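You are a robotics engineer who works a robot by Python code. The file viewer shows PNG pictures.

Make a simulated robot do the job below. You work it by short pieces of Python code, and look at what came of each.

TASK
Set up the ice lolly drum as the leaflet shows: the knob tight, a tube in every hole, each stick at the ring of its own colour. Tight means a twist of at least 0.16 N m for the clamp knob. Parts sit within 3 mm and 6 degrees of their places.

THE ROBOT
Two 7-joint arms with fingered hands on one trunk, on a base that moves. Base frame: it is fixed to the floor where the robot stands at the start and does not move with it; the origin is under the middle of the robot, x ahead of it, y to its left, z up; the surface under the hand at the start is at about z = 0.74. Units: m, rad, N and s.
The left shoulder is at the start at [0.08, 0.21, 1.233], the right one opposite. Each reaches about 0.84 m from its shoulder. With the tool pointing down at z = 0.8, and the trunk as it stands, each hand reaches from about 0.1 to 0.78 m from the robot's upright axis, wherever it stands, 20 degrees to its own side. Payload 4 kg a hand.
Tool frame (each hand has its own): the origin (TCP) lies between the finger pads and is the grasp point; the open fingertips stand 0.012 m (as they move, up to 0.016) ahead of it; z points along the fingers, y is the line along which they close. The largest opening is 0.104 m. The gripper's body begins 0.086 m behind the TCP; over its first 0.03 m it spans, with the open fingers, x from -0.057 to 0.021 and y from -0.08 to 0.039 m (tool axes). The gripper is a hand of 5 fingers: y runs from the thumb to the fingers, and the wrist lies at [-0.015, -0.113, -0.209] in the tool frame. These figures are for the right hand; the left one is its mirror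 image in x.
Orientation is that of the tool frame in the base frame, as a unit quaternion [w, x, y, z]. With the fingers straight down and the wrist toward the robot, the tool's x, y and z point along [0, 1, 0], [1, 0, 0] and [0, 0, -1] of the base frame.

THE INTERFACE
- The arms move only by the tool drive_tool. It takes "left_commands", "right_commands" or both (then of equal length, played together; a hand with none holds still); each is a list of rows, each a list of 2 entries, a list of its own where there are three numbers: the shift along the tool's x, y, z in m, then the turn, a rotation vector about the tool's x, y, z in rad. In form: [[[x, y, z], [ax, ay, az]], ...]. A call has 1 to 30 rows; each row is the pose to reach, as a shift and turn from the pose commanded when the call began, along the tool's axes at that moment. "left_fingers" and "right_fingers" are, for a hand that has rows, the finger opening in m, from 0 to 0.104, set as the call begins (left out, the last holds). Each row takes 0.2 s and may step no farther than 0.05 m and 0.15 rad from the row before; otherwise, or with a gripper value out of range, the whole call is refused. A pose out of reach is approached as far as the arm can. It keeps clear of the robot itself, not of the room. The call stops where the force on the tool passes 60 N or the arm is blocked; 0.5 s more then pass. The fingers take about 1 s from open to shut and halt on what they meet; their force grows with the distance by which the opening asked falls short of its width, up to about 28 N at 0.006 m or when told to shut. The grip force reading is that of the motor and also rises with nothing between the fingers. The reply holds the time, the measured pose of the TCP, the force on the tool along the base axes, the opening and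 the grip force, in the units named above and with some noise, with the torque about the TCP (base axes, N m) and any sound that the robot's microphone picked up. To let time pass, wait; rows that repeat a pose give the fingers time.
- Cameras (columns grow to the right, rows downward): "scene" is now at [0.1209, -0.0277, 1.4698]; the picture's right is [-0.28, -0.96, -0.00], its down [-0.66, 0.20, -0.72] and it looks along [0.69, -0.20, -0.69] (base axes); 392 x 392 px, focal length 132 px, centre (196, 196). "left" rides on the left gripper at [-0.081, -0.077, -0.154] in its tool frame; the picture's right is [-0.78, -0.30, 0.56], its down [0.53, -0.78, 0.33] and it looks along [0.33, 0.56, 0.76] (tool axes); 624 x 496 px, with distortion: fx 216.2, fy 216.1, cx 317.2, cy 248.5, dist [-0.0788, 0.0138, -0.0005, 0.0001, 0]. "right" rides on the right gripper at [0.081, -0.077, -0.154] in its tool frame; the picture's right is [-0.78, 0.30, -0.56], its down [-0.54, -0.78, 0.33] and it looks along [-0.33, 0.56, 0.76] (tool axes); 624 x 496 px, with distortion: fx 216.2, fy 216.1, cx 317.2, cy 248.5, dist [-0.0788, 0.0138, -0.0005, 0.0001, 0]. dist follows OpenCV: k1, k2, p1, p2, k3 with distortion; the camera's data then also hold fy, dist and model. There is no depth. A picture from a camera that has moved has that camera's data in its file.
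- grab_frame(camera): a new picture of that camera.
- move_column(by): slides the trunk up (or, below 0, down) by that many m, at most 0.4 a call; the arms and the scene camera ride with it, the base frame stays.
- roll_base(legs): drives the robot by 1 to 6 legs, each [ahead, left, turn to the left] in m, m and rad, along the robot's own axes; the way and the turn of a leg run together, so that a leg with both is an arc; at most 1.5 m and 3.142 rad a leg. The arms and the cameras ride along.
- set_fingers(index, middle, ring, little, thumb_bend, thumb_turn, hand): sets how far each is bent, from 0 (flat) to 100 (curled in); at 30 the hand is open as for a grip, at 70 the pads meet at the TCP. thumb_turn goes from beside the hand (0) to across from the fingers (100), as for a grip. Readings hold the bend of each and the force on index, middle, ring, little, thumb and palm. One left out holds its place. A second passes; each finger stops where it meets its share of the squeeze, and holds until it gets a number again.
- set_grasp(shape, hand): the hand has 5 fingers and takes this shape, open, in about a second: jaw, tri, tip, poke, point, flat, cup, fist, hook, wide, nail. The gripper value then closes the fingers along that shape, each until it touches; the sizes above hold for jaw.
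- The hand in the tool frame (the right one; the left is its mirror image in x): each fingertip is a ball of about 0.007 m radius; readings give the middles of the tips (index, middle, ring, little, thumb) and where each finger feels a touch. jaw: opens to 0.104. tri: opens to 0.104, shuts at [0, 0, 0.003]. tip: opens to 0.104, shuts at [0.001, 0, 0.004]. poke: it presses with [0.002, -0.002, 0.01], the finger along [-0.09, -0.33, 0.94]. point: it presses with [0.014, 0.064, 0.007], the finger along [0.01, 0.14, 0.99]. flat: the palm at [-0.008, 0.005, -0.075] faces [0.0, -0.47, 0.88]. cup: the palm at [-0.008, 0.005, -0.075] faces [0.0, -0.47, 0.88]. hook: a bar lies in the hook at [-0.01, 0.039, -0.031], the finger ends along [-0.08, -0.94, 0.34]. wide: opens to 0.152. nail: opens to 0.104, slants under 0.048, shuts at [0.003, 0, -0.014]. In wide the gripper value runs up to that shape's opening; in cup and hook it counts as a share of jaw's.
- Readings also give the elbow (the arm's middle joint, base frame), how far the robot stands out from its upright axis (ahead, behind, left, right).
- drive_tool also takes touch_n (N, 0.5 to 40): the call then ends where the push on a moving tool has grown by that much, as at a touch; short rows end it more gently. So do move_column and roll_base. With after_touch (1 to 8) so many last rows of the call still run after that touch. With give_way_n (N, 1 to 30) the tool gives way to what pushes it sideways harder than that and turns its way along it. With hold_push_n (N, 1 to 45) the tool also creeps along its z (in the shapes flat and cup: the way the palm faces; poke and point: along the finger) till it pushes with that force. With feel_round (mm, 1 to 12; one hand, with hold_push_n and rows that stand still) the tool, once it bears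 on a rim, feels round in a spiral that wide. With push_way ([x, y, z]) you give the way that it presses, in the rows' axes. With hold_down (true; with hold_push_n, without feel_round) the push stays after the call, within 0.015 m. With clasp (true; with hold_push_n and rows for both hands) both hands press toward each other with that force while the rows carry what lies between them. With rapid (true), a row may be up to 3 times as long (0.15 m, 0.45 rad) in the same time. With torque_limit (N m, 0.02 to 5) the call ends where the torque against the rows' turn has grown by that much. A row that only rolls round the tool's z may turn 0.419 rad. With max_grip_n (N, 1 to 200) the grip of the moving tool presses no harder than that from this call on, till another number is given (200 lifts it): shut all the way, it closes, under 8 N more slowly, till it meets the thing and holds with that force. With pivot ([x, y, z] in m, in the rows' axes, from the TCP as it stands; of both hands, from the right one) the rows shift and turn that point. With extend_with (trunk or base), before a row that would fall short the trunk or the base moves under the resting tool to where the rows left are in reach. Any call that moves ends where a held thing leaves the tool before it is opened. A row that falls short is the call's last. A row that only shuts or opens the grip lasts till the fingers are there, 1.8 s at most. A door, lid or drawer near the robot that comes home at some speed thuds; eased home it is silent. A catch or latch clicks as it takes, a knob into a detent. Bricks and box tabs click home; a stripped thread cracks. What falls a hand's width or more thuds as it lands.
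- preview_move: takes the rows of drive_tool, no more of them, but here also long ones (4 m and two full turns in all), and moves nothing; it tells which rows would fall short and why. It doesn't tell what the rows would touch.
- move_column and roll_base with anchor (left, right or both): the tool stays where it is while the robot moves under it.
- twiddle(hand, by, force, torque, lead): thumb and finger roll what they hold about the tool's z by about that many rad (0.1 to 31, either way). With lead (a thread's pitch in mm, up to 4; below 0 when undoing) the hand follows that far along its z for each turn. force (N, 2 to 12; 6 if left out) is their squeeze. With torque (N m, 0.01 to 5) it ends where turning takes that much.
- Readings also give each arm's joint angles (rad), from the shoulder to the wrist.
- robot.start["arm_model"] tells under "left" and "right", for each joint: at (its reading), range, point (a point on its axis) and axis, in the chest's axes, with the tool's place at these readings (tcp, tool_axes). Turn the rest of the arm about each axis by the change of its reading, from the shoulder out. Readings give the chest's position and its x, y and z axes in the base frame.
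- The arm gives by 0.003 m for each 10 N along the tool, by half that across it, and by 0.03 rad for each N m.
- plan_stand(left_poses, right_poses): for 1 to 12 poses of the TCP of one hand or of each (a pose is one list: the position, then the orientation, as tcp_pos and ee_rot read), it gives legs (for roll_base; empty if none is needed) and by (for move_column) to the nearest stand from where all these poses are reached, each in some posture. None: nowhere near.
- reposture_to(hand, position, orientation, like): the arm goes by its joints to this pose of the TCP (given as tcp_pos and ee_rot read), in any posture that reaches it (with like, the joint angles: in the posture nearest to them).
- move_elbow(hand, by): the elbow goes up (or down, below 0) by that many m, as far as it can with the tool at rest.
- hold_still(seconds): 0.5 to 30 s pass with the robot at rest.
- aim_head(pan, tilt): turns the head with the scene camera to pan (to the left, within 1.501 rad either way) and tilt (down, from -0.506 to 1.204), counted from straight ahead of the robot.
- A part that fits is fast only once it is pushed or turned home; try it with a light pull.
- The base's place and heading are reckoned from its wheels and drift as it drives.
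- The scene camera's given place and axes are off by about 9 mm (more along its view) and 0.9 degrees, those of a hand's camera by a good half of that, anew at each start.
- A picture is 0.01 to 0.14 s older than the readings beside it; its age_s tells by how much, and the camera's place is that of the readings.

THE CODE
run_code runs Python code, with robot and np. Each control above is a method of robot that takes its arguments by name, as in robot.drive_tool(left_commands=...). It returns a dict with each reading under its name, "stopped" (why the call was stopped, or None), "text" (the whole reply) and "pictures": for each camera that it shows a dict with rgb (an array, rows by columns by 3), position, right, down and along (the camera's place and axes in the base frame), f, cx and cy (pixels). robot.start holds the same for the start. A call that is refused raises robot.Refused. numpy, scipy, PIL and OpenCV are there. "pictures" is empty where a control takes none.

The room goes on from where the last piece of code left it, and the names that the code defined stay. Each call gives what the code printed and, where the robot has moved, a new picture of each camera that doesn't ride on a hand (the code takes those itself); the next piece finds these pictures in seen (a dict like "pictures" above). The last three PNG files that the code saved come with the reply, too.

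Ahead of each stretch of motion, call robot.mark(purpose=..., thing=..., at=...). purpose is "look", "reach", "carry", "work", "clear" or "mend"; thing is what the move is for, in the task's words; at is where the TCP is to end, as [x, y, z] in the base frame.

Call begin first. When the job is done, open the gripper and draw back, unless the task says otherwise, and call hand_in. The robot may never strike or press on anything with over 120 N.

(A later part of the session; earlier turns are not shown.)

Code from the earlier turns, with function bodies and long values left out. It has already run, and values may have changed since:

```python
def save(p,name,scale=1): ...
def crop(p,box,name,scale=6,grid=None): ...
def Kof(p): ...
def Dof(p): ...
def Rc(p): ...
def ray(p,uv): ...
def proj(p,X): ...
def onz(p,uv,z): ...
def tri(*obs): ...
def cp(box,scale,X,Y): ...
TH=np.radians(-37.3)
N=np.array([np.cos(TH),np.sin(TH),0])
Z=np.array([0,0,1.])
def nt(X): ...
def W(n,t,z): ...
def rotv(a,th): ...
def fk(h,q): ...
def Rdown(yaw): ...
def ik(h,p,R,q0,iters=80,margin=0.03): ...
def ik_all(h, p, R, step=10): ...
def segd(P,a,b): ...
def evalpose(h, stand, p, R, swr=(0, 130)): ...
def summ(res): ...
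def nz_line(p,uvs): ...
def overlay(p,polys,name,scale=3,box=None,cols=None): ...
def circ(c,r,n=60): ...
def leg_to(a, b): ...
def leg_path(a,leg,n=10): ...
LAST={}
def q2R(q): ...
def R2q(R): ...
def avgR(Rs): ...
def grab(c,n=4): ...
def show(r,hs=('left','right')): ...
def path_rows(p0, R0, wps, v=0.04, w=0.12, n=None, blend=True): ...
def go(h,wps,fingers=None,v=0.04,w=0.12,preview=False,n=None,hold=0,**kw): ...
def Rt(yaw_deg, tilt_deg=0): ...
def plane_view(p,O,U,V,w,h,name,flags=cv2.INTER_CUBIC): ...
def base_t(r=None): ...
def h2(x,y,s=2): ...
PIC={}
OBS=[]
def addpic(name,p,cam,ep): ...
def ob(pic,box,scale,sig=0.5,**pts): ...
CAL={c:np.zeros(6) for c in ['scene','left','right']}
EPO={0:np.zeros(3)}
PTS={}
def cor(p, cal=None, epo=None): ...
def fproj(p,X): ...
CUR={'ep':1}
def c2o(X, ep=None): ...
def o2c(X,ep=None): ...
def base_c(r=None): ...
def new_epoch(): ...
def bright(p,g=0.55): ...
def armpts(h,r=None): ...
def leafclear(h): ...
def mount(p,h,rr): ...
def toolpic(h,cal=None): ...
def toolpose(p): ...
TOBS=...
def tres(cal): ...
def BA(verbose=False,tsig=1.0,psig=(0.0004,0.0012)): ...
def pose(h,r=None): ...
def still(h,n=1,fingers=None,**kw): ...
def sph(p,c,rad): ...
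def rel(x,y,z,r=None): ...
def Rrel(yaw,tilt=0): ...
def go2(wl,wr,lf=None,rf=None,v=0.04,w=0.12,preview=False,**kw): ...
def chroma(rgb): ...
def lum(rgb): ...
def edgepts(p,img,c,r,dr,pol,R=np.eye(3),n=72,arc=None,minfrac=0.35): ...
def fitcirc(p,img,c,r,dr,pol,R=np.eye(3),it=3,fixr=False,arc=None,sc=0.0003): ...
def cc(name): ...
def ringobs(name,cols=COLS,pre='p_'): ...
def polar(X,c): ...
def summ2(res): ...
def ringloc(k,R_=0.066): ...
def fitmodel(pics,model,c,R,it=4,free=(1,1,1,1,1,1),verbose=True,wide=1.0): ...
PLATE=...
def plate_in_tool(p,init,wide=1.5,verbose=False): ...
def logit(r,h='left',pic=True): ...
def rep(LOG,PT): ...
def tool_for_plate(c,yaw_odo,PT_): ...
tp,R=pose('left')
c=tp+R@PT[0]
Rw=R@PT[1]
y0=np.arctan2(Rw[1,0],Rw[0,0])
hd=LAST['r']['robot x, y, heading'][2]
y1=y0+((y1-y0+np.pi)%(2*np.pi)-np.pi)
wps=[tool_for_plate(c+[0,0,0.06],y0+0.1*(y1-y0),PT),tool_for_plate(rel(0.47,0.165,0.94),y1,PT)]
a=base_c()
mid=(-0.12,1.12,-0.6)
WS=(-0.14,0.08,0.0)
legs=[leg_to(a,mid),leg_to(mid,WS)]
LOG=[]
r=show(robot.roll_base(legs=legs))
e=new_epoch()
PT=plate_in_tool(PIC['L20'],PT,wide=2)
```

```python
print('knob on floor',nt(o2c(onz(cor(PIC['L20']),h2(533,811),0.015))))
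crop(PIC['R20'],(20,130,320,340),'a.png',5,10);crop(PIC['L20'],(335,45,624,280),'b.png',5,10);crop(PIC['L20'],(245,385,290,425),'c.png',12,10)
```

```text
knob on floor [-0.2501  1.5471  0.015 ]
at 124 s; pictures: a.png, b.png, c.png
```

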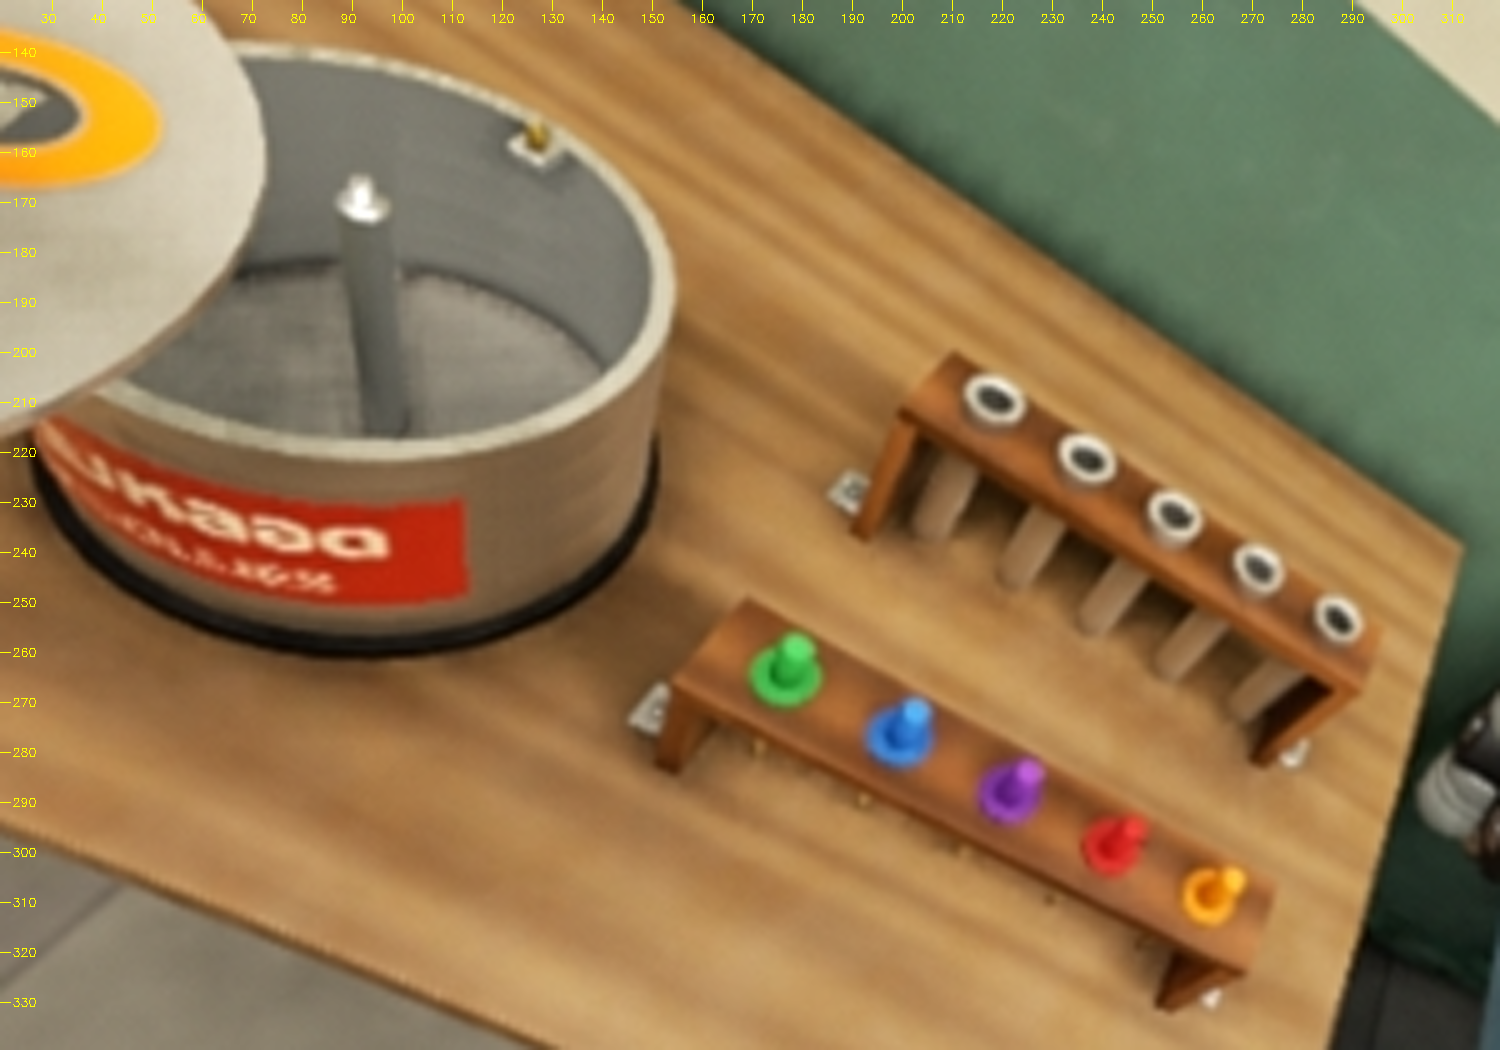

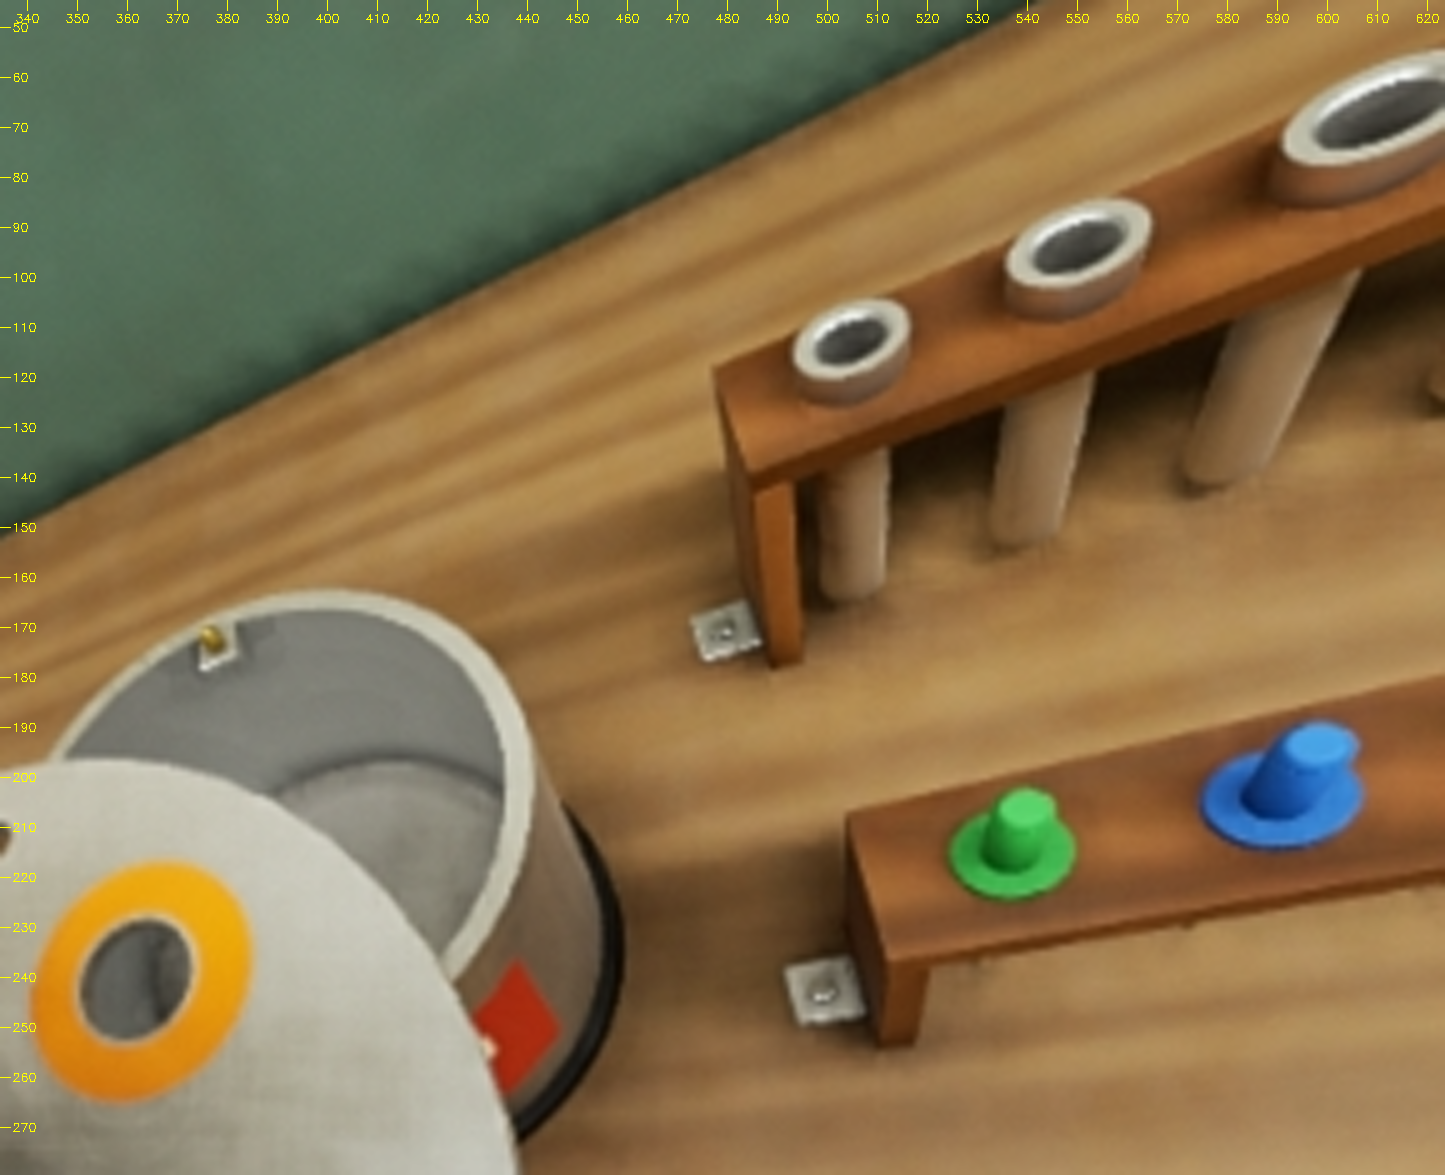

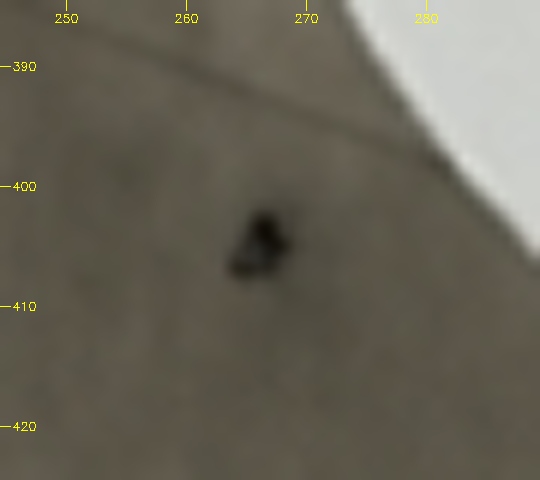

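```python
# what the left fingers felt, as tool-frame points for the left camera
tq=toolpic('left');bias=np.array([0.001,0.0025,0.0029]);Rq=rotv(Z,np.radians(123.2))@np.diag([1,-1,-1.])
for o in [ringloc('orange'),ringloc('green'),ringloc('red'),ringloc('purple'),ringloc('blue'),np.array([0,0,0.018])]:
    X=np.array([0.0011,0.0035,0.0145])+Rq@o;TOBS.append(('left',tuple(X-bias),fproj(tq,X[None])[0]))
ob('R20',(20,130),5,0.4,rodsh=(363,205),tab1=(508,146),tab2=(546,165),tube0=(995,399),tube1=(1087,458),tube2=(1174,515),tube3=(1259,568),tube4=(1339,619),rackA=(899,407),srack=(748,597),srackB=(672,677),sg=(798,648),sb=(917,712),sp=(1030,770),sr=(1134,825),so=(1232,877),rackD=(952,352),label=(464,497))
ob('L20',(335,45),5,0.4,tab1=(199,669),tab2=(236,655),tube0=(852,339),tube1=(1079,244),rackA=(750,477),rackD=(712,369),bolt1=(724,631),bolt2=(822,990),srack=(845,813),srackB=(885,962),sg=(1026,806),sb=(1322,744),label=(517,958))
ob('R1',(180,330),5,0.4,sg=(331,508),sb=(436,706),srackB=(138,455));ob('R1',(110,200),7,0.5,label=(567,1012))
ob('R0',(0,150),4,rackD=(757,44))
ob('S20',(0,0),3,0.6,leafTL=(135,605),leafTR=(366,590),leafBL=(192,738),t_FL=(143,782),stripe=(133,480),tube0=(570,581),tube1=(593,579),tube2=(615,578),tube3=(637,576))
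OBS[:]=[o for o in OBS if not(o[1] in('knob','knobtop') or (o[0]=='R0' and o[1]=='rackB'))]
BA()
for k in ['rodsh','rodbot','pinbase','tab1','tab2','tube0','tube4','rackA','rackD','srack','sg','sb','hub']:print(k,nt(PTS[k]))
rc=np.r_[PTS['rodsh'][:2],PTS['tab1'][2]+0.003];RIM={}
for n_ in ['L0','R1','R0','R20','L20']:
    p=cc(n_);fs=[fitcirc(p,lum(p['rgb']),rc,r0,0.004,pol,sc=0.0005) for r0,pol in [(0.104,-1),(0.0957,1)]]
    print(n_,[(nt(f['c'])[:2].round(4).tolist(),round(f['r'],4),f['n']) for f in fs if f])
```

```text
scene rot deg [0.3  0.45 0.16] pos mm [ 0.6 -4.1 -2.4] sd [0.11 0.09 0.08] [1.4 1.5 1.1]
left rot deg [ 0.36  0.65 -0.12] pos mm [ 2.1 -6.  -7.4] sd [0.07 0.07 0.06] [0.4 0.4 0.7]
right rot deg [-0.01 -0.04 -0.36] pos mm [ 0.5 -0.3 -1.8] sd [0.07 0.08 0.07] [0.5 0.5 0.8]
{0: array([0., 0., 0.]), 1: array([-0.0138, -0.0121,  0.009 ]), 2: array([-0.0175, -0.0076,  0.0141]), 3: array([-0.0125, -0.0067,  0.0123]), 4: array([ 0.0292, -0.0314,  0.0507])} {'p': np.float64(0.7428050289051592), 't': np.float64(0.739674143249477)}
tips [[0.0, 0.2], [-0.6, 0.1], [-0.4, 1.0], [0.6, -2.4], [-0.0, -0.2], [0.8, 1.1], [0.9, -0.2], [-0.1, 0.3], [0.0, 0.0], [-1.5, -3.0], [0.3, -0.2], [0.6, 1.0], [-0.4, 1.2], [-0.3, -0.1], [-0.6, 0.4], [-0.3, 0.4]]
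L0 0.33 []; R0 0.26 []; S0 0.28 []; S1 0.41 []; R1 0.35 []; S2 0.26 []; L2 0.47 []; R2 0.53 []; R3 0.36 []; L3 0.40 []; S3 0.21 []; R4 0.16 []; L7 0.30 []; L8 0.67 [('t_flapL', [-1.3, 0.6]), ('t_BL', [-0.2, 1.2])]; R8 0.29 []; S8 0.47 []; L9 0.36 []; R20 0.43 []; L20 0.33 []; S20 0.41 []; 
rodsh [0.5004 0.2338 0.9068]
rodbot [0.5007 0.2338 0.7614]
pinbase [0.5893 0.2328 0.8889]
tab1 [0.5807 0.2403 0.8887]
tab2 [0.5806 0.2246 0.8885]
tube0 [0.6177 0.0122 0.8779]
tube4 [ 0.6149 -0.208   0.878 ]
rackA [0.5924 0.0477 0.8614]
rackD [0.6444 0.0473 0.8632]
srack [0.4739 0.0488 0.8332]
sg [0.4489 0.0136 0.8641]
sb [ 0.4485 -0.0421  0.863 ]
hub [0.7544 0.5765 0.7607]
L0 [([0.4982, 0.2343], np.float64(0.1038), 52), ([0.4982, 0.2342], np.float64(0.0956), 54)]
R1 [([0.4995, 0.2324], np.float64(0.1041), 45), ([0.4993, 0.2324], np.float64(0.0956), 61)]
R0 [([0.501, 0.2292], np.float64(0.1039), 21), ([0.5017, 0.2288], np.float64(0.095), 18)]
R20 [([0.4978, 0.2314], np.float64(0.1043), 45), ([0.4977, 0.2316], np.float64(0.096), 50)]
L20 [([0.4982, 0.2327], np.float64(0.1042), 35), ([0.4982, 0.2326], np.float64(0.0958), 36)]
at 124 s; pictures: none, as the robot has not moved
```

```python
def rimobs(n_,c0=None,arc=None):
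    p=cc(n_);c0=PTS.get('rimc',np.r_[PTS['rodsh'][:2],0.8887]) if c0 is None else c0
    fs=[fitcirc(p,lum(p['rgb']),c0,r0,0.004,pol,sc=0.0005,fixr=True,arc=arc) for r0,pol in [(0.1048,-1),(0.0963,1)]]
    fs=[f for f in fs if f and f['n']>=17]
    if not fs: return
    c=np.average([f['c'] for f in fs],0,[f['n'] for f in fs]);OBS[:]=[o for o in OBS if not(o[0]==n_ and o[1]=='rimc')]
    OBS.append((n_,'rimc',fproj(p,c[None])[0],0.25 if fs[0]['n']>30 else 0.6));print(n_,nt(c),[f['n'] for f in fs])
def tubeobs(n_,ids=range(5)):
    p=cc(n_)
    for i in ids:
        k='tube%d'%i;f=fitcirc(p,lum(p['rgb']),PTS[k],0.0088,0.003,1,sc=0.0005)
        if f is None or f['n']<45: continue
        OBS[:]=[o for o in OBS if not(o[0]==n_ and o[1]==k)];OBS.append((n_,k,fproj(p,f['c'][None])[0],0.25));print(n_,k,((f['c']-PTS[k])*1e3).round(1),round(f['r'],4),f['n'])
for n_ in ['L0','R1','R20','L20']: rimobs(n_)
print(base_c())
lg=leg_to(base_c(),(-0.03,0.09,0.0));print(lg)
robot.mark(purpose='carry',thing='the plate with the rings',at=c2o(W(0.44,0.255,1.08)).tolist())
r=show(robot.roll_base(legs=[lg]));e=new_epoch()
for n_,c_ in [('L21','left'),('R21','right'),('S21','scene')]: addpic(n_,grab(c_,2),c_,e)
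print(base_c());PT=plate_in_tool(PIC['L21'],PT,wide=2)
pts=[PTS[k] for k in ['tube0','tube1','tube2','tube3','tube4','sg','sb','bolt1','bolt2','rodsh','pinbase','rackA','rackD','srack','srackB','label']]
overlay(cc('R21'),[x[None] for x in pts],'a.png',4,(0,100,340,400));overlay(cc('L21'),[x[None] for x in pts],'b.png',4,(300,50,624,400))
```

```text
L0 [0.5006 0.2338 0.8887] [52, 53]
R1 [0.5007 0.2334 0.8887] [45, 62]
R20 [0.4998 0.2331 0.8887] [44, 50]
L20 [0.5003 0.2335 0.8887] [34, 36]
[-0.1573  0.0714 -0.0213]
[0.1270799719303557, 0.019997771980435553, 0.021340501675415645]
t 125.9 stopped None base [-0.0082, 0.1132, -0.702] chest z 1.3617
  left tcp [ 0.4621 -0.0602  1.0846] nt [0.4041 0.2321 1.0846] yaw_t 23.2 z-axis [ 0.054  0.093 -0.994] F [-0.4, 0.1, -4.5] M [-0.01, -0.03, 0.02] w 0.0255 g 14.7
     q [-0.246, 0.368, -0.122, 1.943, -0.518, -1.833, 0.534] elbow nt [0.105 0.273 1.077] ff [6.8, 8.3, 0.0, 0.0, 12.1, 0.1]
  right tcp [ 0.2351 -0.3323  1.1995] nt [ 0.3884 -0.1219  1.1995] yaw_t -3.0 z-axis [ 0.155 -0.132 -0.979] F [-0.2, -0.4, 0.1] M [-0.02, 0.02, 0.03] w 0.0 g 12.2
     q [0.742, 0.799, -0.892, 2.21, 0.407, -1.806, 0.557] elbow nt [ 0.13  -0.281  1.144] ff [0.0, 0.1, 0.0, 0.0, 0.0, 0.0]
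  * left_touch : [[-0.0081, 0.0172, 0.0022], [0.0047, 0.0177, 0.0098], None, None, [0.0015, -0.0159, 0.0029]]
[-0.0333  0.0841 -0.0003]
plate in tool [-0.2  1.7 15.5] normal [ 0.17   0.054 -0.984] yaw 125.0
at 127 s; pictures: scene, a.png, b.png
```

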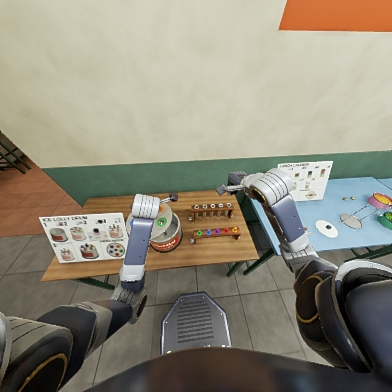

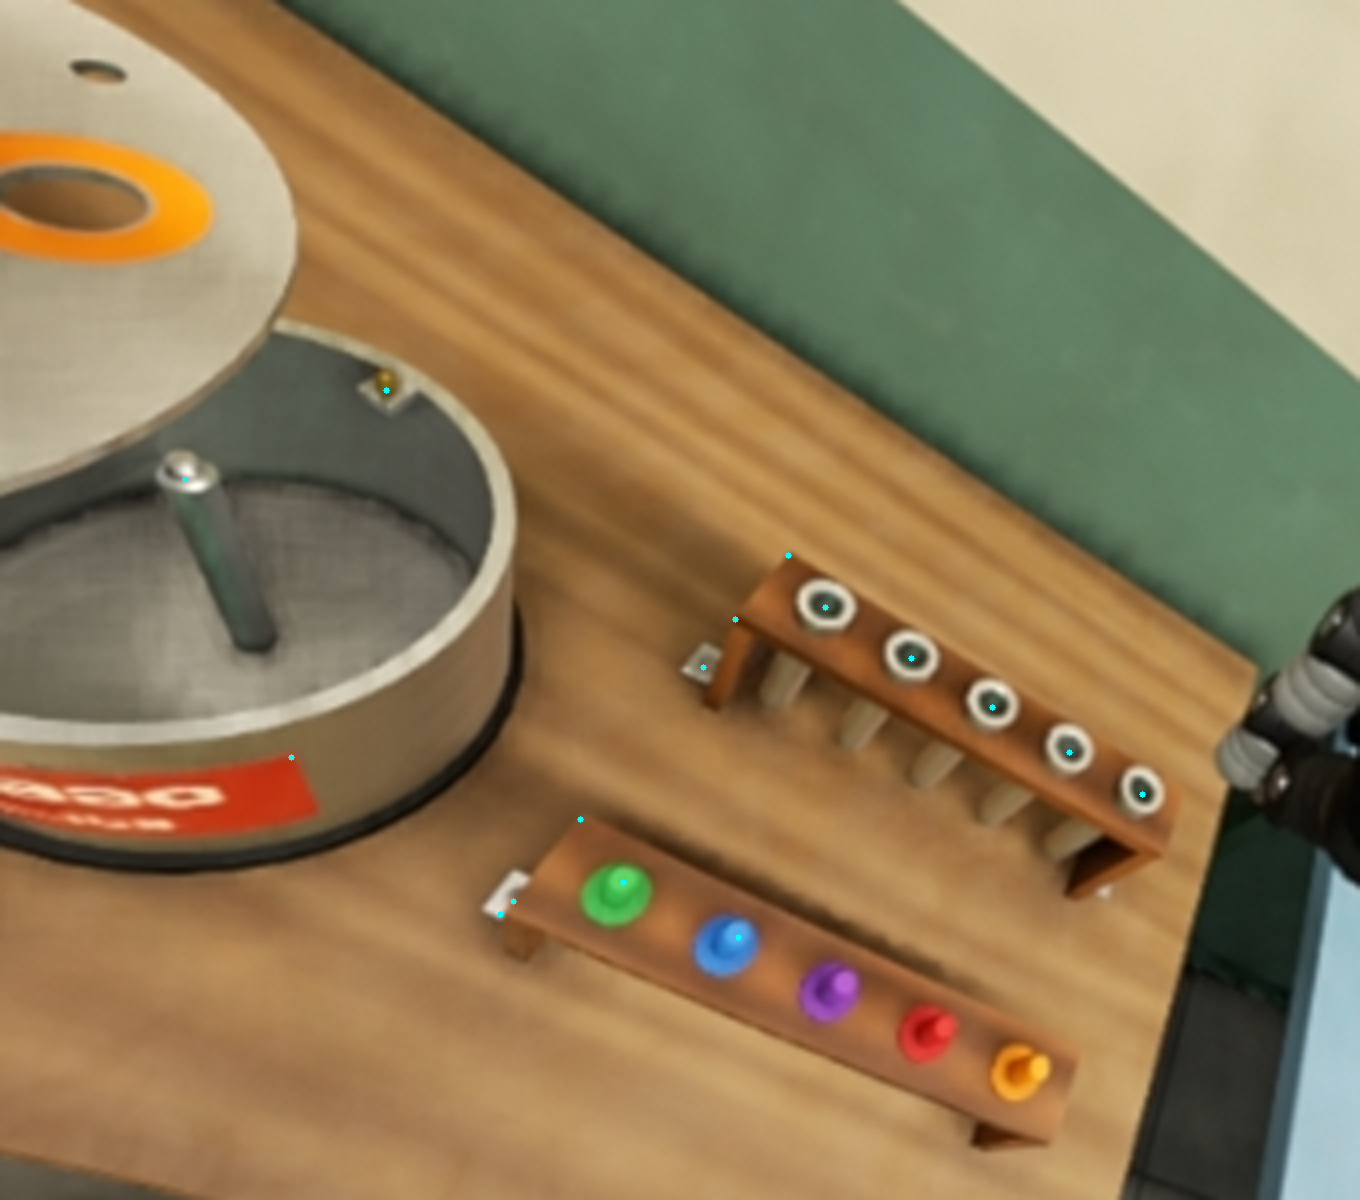

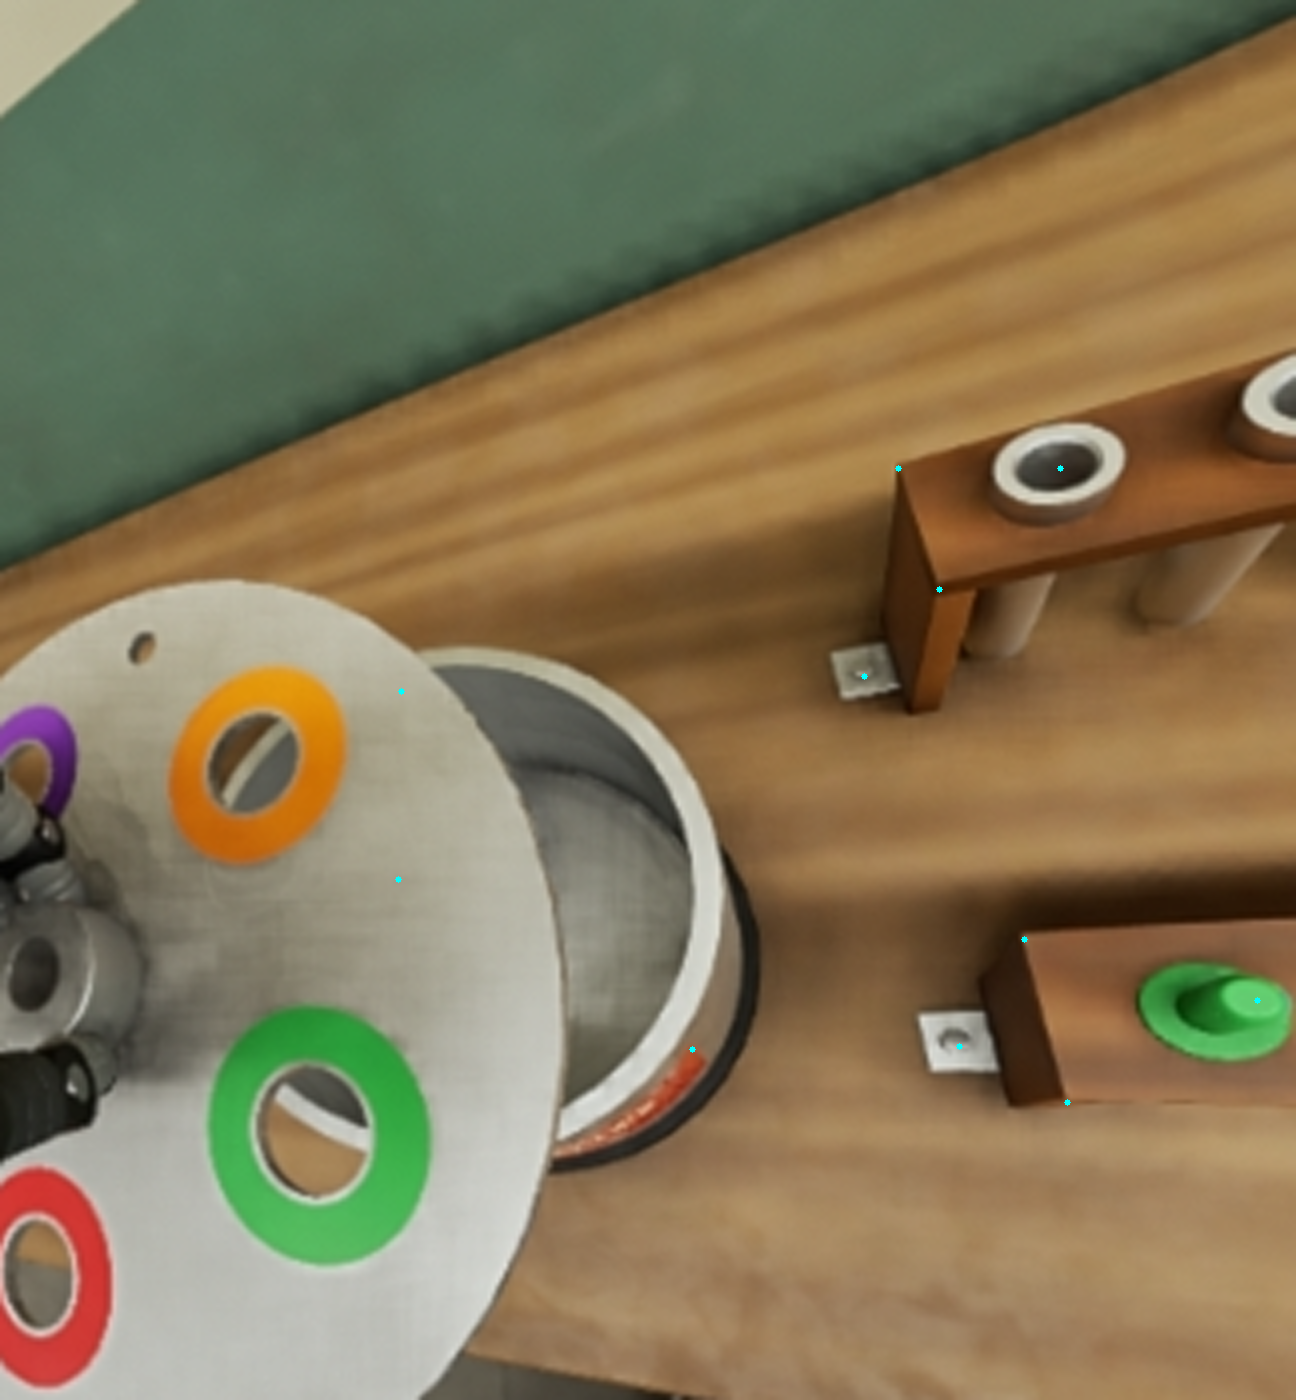

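```python
ob('R21',(0,100),4,0.4,rodsh=(187,475),rodbot=(254,635),tab1=(358,388),tab2=(397,410),rackD=(789,555),rackA=(736,617),srack=(582,815),srackB=(513,900),sg=(622,880),sb=(738,934),sp=(844,983),sr=(944,1026),so=(1037,1067),label=(293,757))
ob('L21',(300,50),4,0.4,rackD=(896,468),rackA=(938,587),bolt1=(862,672),bolt2=(955,1040),srack=(1022,935),srackB=(1065,1101),sg=(1254,997))
for n_ in ['R21','L21']: rimobs(n_)
for n_ in ['R21','R20','R1','R0']: tubeobs(n_)
tubeobs('L21',[0]);tubeobs('L20',[0,1])
BA()
dc=c2o(PTS['rimc']);print('rim',nt(PTS['rimc']),'rod',nt(PTS['rodsh']),nt(PTS['rodbot']),polar(PTS['pinbase'],PTS['rimc']),polar((PTS['tab1']+PTS['tab2'])/2,PTS['rimc']),nt(dc))
for n_ in ['L21','R21']: print(n_,PIC[n_]['dp']*1e3)
pin_yaw=TH+np.radians(0.5*(polar(PTS['pinbase'],PTS['rimc'])[1]+polar((PTS['tab1']+PTS['tab2'])/2,PTS['rimc'])[1]))-EPO[CUR['ep']][2]
PT=plate_in_tool(grab('left',1),PT,wide=2)
wps=[tool_for_plate(np.r_[dc[:2]-0.015*N[:2],1.0],pin_yaw,PT),tool_for_plate(np.r_[dc[:2],0.945],pin_yaw,PT)]
go('left',wps,v=0.025,w=0.06,preview=True)
```

```text
R21 [0.5023 0.234  0.8887] [33, 37]
L21 [0.502  0.2339 0.8887] [39, 33]
R21 tube0 [ 1.6 -0.6  0. ] 0.0091 72
R21 tube1 [ 2.1 -0.7  0. ] 0.0092 72
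R21 tube2 [ 2.2 -1.3  0. ] 0.009 72
R21 tube3 [ 2.2 -0.8  0. ] 0.0088 72
R21 tube4 [ 2.5 -0.5  0. ] 0.0086 72
R20 tube0 [-0.4  0.5  0. ] 0.0086 72
R20 tube1 [-1.   0.6  0. ] 0.0083 72
R20 tube2 [-0.1  0.2  0. ] 0.0087 72
R20 tube3 [-0.3  0.9  0. ] 0.0083 72
R20 tube4 [-0.3  0.9  0. ] 0.0084 72
R1 tube0 [-0.5 -0.3  0. ] 0.009 72
R1 tube1 [-0.4 -0.3  0. ] 0.0092 72
R1 tube2 [-0.2 -0.9  0. ] 0.0091 72
R1 tube3 [0.1 0.3 0. ] 0.0089 68
R1 tube4 [0.3 0.6 0. ] 0.0087 65
R0 tube0 [-0.4 -0.5  0. ] 0.0093 68
R0 tube1 [-0.6 -0.4  0. ] 0.0096 72
R0 tube2 [-0.4 -0.3  0. ] 0.0099 72
R0 tube3 [-0.4 -0.1  0. ] 0.0098 72
R0 tube4 [-0.3 -0.   0. ] 0.0098 72
L21 tube0 [1.  0.2 0. ] 0.0094 69
L20 tube0 [-0.5  1.   0. ] 0.0091 72
L20 tube1 [-0.5  1.2  0. ] 0.0092 71
scene rot deg [0.31 0.46 0.17] pos mm [ 0.6 -3.8 -2.4] sd [0.11 0.09 0.08] [1.4 1.5 1. ]
left rot deg [ 0.38  0.66 -0.13] pos mm [ 2.  -6.  -7.6] sd [0.07 0.07 0.06] [0.4 0.4 0.7]
right rot deg [-0.03 -0.02 -0.35] pos mm [ 0.4 -0.3 -1.9] sd [0.07 0.07 0.06] [0.5 0.4 0.7]
{0: array([0., 0., 0.]), 1: array([-0.0133, -0.0125,  0.0084]), 2: array([-0.0173, -0.0083,  0.0136]), 3: array([-0.0123, -0.0073,  0.0117]), 4: array([ 0.0298, -0.0303,  0.049 ]), 5: array([ 0.0314, -0.0249,  0.0495])} {'p': np.float64(0.7430675181214127), 't': np.float64(0.7399121898721491)}
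tips [[0.0, 0.2], [-0.6, 0.1], [-0.4, 1.0], [0.7, -2.5], [-0.0, -0.2], [0.9, 1.1], [0.9, -0.1], [-0.1, 0.4], [0.0, 0.1], [-1.5, -3.1], [0.3, -0.1], [0.5, 1.0], [-0.4, 1.2], [-0.3, -0.1], [-0.6, 0.4], [-0.3, 0.4]]
L0 0.36 []; R0 0.28 []; S0 0.31 []; S1 0.43 []; R1 0.44 []; S2 0.26 []; L2 0.46 []; R2 0.53 []; R3 0.37 []; L3 0.40 []; S3 0.22 []; R4 0.15 []; L7 0.31 []; L8 0.67 [('t_flapL', [-1.3, 0.6]), ('t_BL', [-0.3, 1.2])]; R8 0.30 []; S8 0.47 []; L9 0.37 []; R20 0.35 []; L20 0.37 []; S20 0.41 []; R21 0.90 [('tab2', [-1.4, -0.4]), ('srackB', [-2.5, 2.4])]; L21 0.33 []; 
rim [0.5007 0.2335 0.8887] rod [0.4999 0.2336 0.9079] [0.4997 0.2337 0.7648] (np.float64(0.08868721498254382), np.float64(-0.6173964625610516)) (np.float64(0.08004338859264766), np.float64(-1.0950435656448656)) [0.4673 0.2076 0.8887]
L21 [ 0.1948 -0.2153 -0.5381 -0.0411 -0.1064  0.0495]
R21 [-0.5238 -0.1946 -0.1167  0.0638  0.0589 -0.111 ]
plate in tool [-0.8  1.6 15.5] normal [ 0.176  0.048 -0.983] yaw 123.3
8 every row is in reach
left fingertips at the last pose, as now bent (base frame): [[0.513, -0.131, 0.957], [0.516, -0.114, 0.96], [0.489, -0.106, 1.029], [0.49, -0.096, 1.036], [0.477, -0.117, 0.957]]
at 131 s; pictures: scene
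```

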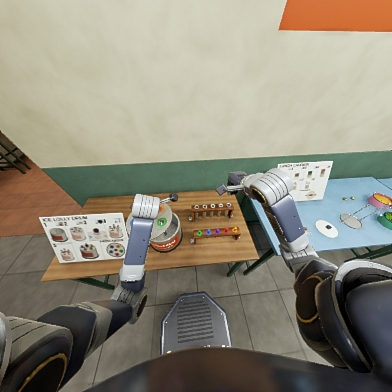

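```python
robot.mark(purpose='carry',thing='the plate with the rings',at=wps[-1][0].tolist())
pl,Rl=pose('left');rows=path_rows(pl,Rl,wps,0.022,0.05)
r=show(robot.drive_tool(left_commands=rows,right_commands=[[[0,0,0],[0,0,0]]]*len(rows),right_fingers=0.05),('left',))
addpic('L22',grab('left',1),'left',CUR['ep']);addpic('R22',grab('right',1),'right',CUR['ep'])
def co(name): p=PIC[name];return cor(p,CAL[p['cam']]+p.get('dp',0))
PLATE_R=PLATE+[(np.zeros(3),0.106,'l',0,0.003)]
def plate_state(ln,rn=None):
    global PT
    PT=plate_in_tool(PIC[ln],PT,wide=2);tp,R=toolpose(PIC[ln]);c=tp+R@PT[0];Rw=R@PT[1]
    print('L: plate - drum (n,t,z) mm',(nt(c-dc)*1e3).round(1),'normal',nt(Rw[:,2]).round(3),'yaw err',round(np.degrees(np.arctan2(Rw[1,0],Rw[0,0])-pin_yaw),2))
    if rn:
        c2,R2=fitmodel([cor(PIC[rn])],PLATE,c,Rw,wide=1.5,free=(1,1,0,0,0,1))
        print('R: plate - drum (n,t,z) mm',(nt(c2-dc)*1e3).round(1),'yaw err',round(np.degrees(np.arctan2(R2[1,0],R2[0,0])-pin_yaw),2))
    return c,Rw
c,Rw=plate_state('L22','R22')
overlay(cor(PIC['R22']),[circ(dc,0.1048,100),c+circ([0,0,0],0.106,100)@Rw.T],'a.png',6,(0,130,180,340));save(PIC['L22'],'b.png',2)
```

```text
t 133.3 stopped None base [-0.0083, 0.1132, -0.702] chest z 1.3628
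  left tcp [ 0.4947 -0.1214  0.9595] nt [0.4671 0.2032 0.9595] yaw_t 29.8 z-axis [ 0.066  0.167 -0.984] F [0.2, 0.9, -3.9] M [-0.03, 0.03, -0.01] w 0.0255 g 15.4
     q [-0.298, 0.412, -0.141, 1.386, -0.604, -1.522, 0.895] elbow nt [0.115 0.261 1.08 ] ff [6.6, 7.1, 0.1, 0.0, 11.3, 0.0]
  * left_touch : [[-0.0074, 0.0171, 0.0034], [0.0036, 0.0183, 0.0086], None, None, [-0.0004, -0.0168, 0.0024]]
  * left joints allow a turn about the tool's z of : [3.142, -1.571]
  * right joints allow a turn about the tool's z of : [0.349, -4.014]
plate in tool [-0.8  1.5 15.6] normal [ 0.194  0.048 -0.98 ] yaw 123.9
L: plate - drum (n,t,z) mm [-0.2 -1.  56.6] normal [-0.005  0.02   1.   ] yaw err -0.57
fit n 221 inl 187 med mm 0.104 dr [-0.08  0.17  0.02 -0.    0.    0.29 -0.69]
R: plate - drum (n,t,z) mm [ 1.  -1.4 56.6] yaw err -0.56
at 133 s; pictures: scene, a.png, b.png
```

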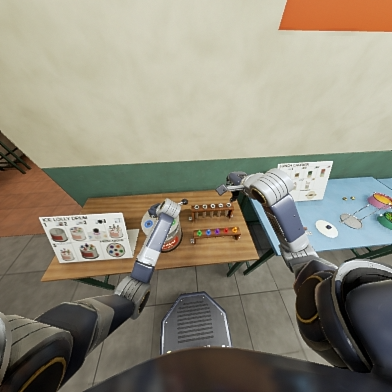

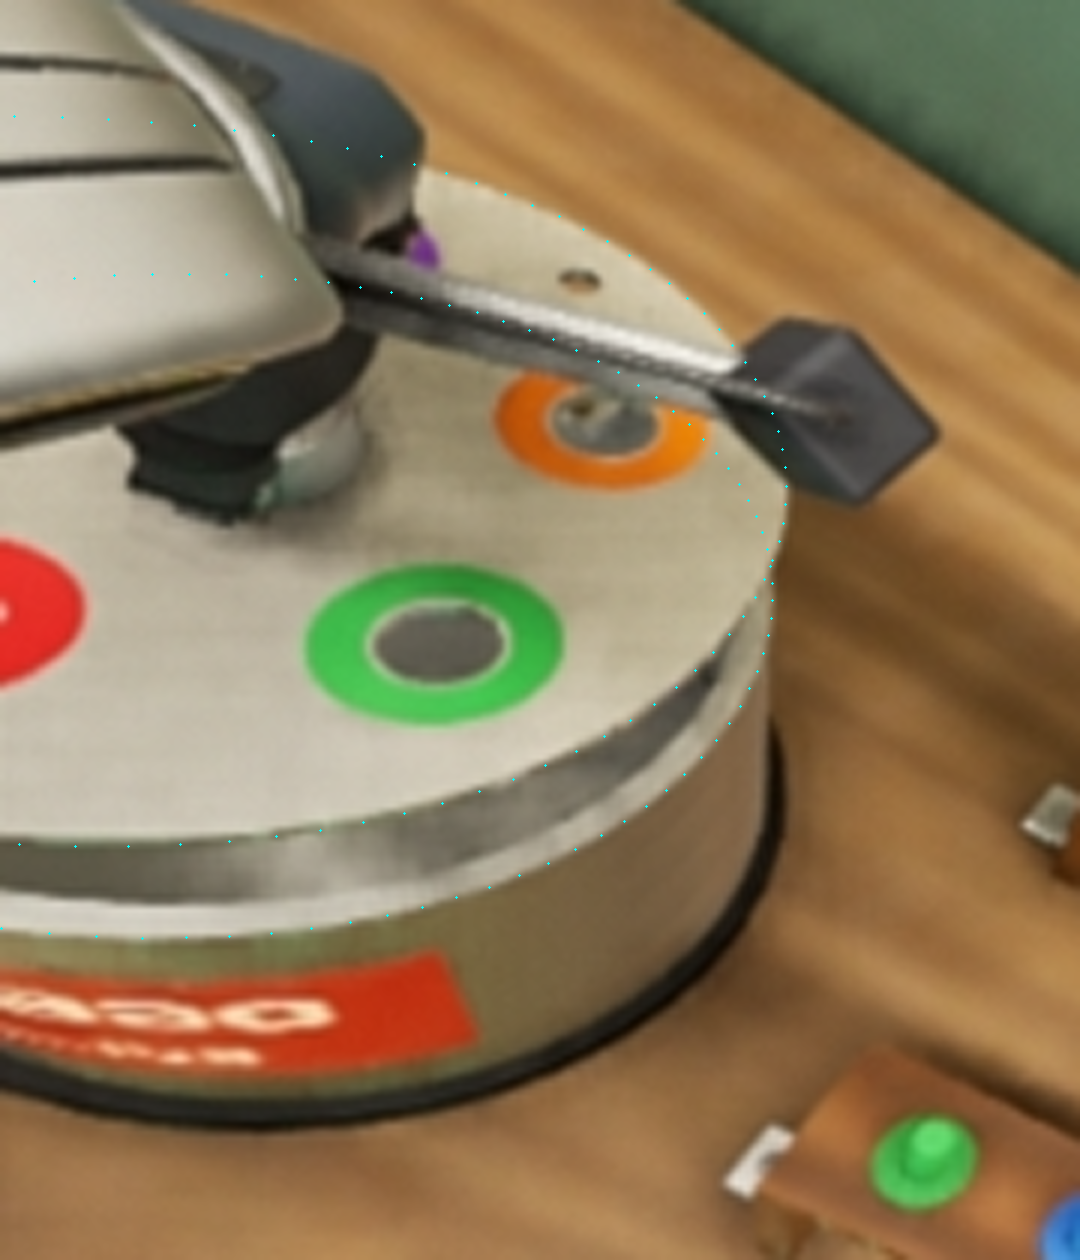

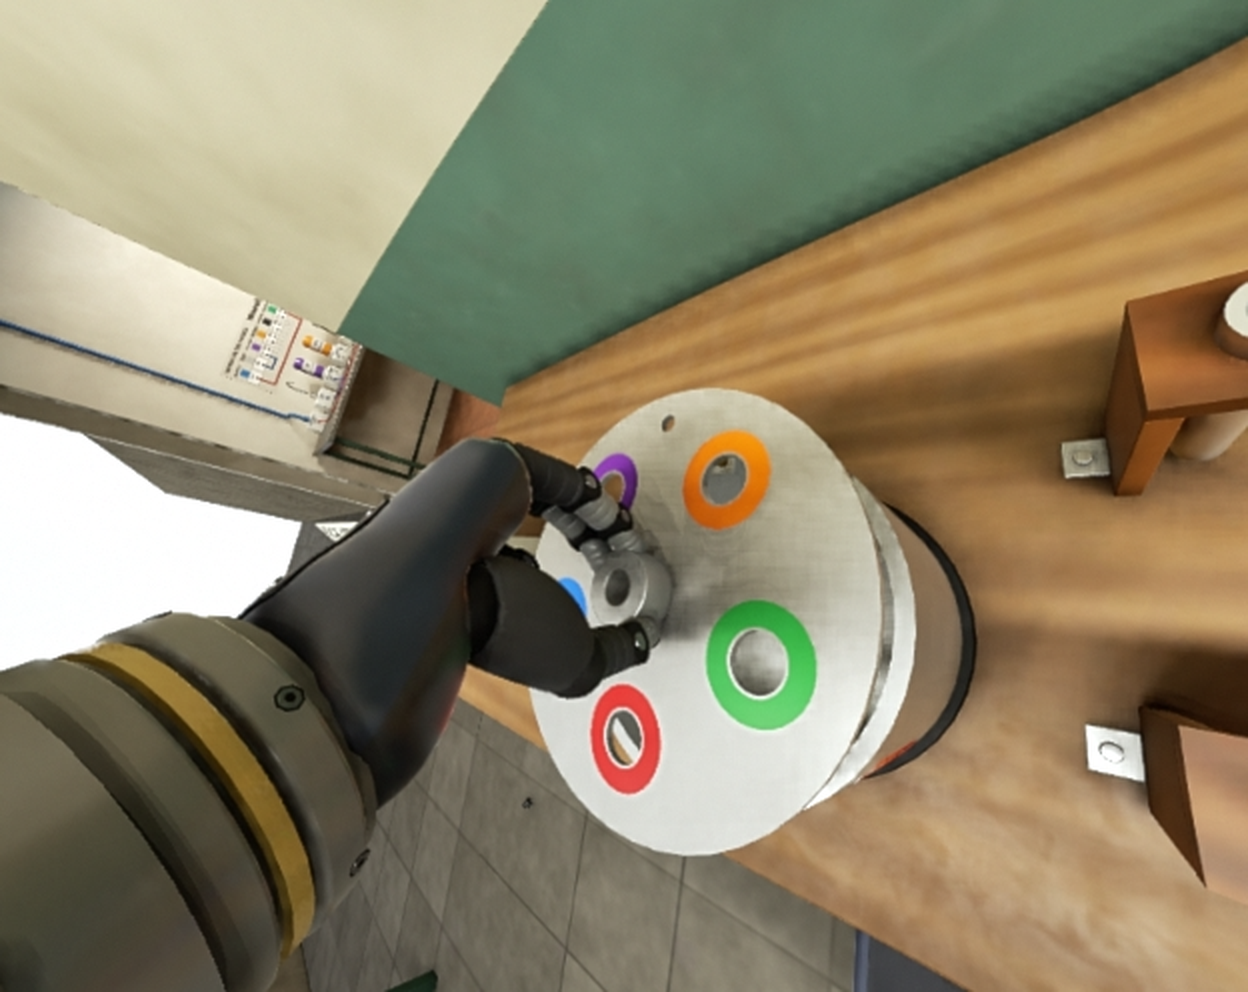

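```python
p=cor(PIC['L22'])
overlay(p,[circ(dc,0.1048,120),circ(dc,0.0963,120),c2o(PTS['pinbase'])[None],c2o(PTS['tab1'])[None],c2o(PTS['tab2'])[None],c2o(PTS['bolt1'])[None],c2o(PTS['bolt2'])[None]],'b.png',5,(290,200,580,420))
ctr=dc+W(-0.0008,0.0002,0)
wps=[tool_for_plate(np.r_[ctr[:2],0.928],pin_yaw,PT),tool_for_plate(np.r_[ctr[:2],0.8895],pin_yaw,PT)]
robot.mark(purpose='carry',thing='the plate with the rings',at=wps[-1][0].tolist())
r=go('left',wps,v=0.005,w=0.01,touch_n=4)
addpic('L23',grab('left',1),'left',CUR['ep']);addpic('R23',grab('right',1),'right',CUR['ep'])
c,Rw=plate_state('L23','R23');crop(PIC['L23'],(260,180,480,420),'a.png',5,10)
```

```text
t 136.6 stopped stopped in row 14 (left hand): the force on the tool changed by as much as was asked; the commanded pose now lies on the row's line, as far along as the tool got base [-0.0083, 0.1132, -0.702] chest z 1.3628
  left tcp [ 0.495  -0.1208  0.9086] nt [0.467  0.2039 0.9086] yaw_t 30.3 z-axis [ 0.074  0.183 -0.98 ] F [0.3, 1.4, -2.5] M [-0.01, -0.01, -0.02] w 0.0254 g 14.7
     q [-0.304, 0.384, -0.148, 1.241, -0.635, -1.401, 1.005] elbow nt [0.107 0.262 1.079] ff [6.0, 7.3, 0.0, 0.0, 11.0, 0.0]
  * left_touch : [[-0.0086, 0.0176, 0.0034], [0.0033, 0.017, 0.0091], None, None, [0.0001, -0.018, 0.0028]]
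  * left joints allow a turn about the tool's z of : [2.793, -1.222]
  * stopped in row 14 (left hand) : the force on the tool changed by as much as was asked; the commanded pose now lies on the row's line, as far along as the tool got
plate in tool [-0.6  1.  15.7] normal [ 0.192  0.05  -0.98 ] yaw 123.8
L: plate - drum (n,t,z) mm [ 0.8 -0.7  3.4] normal [-0.004  0.     1.   ] yaw err 0.08
fit n 209 inl 183 med mm 0.101 dr [ 0.12  0.13 -0.14  0.13 -0.35  0.46 -0.28]
R: plate - drum (n,t,z) mm [0.7 0.3 3.4] yaw err 0.06
at 137 s; pictures: scene, b.png, a.png
```

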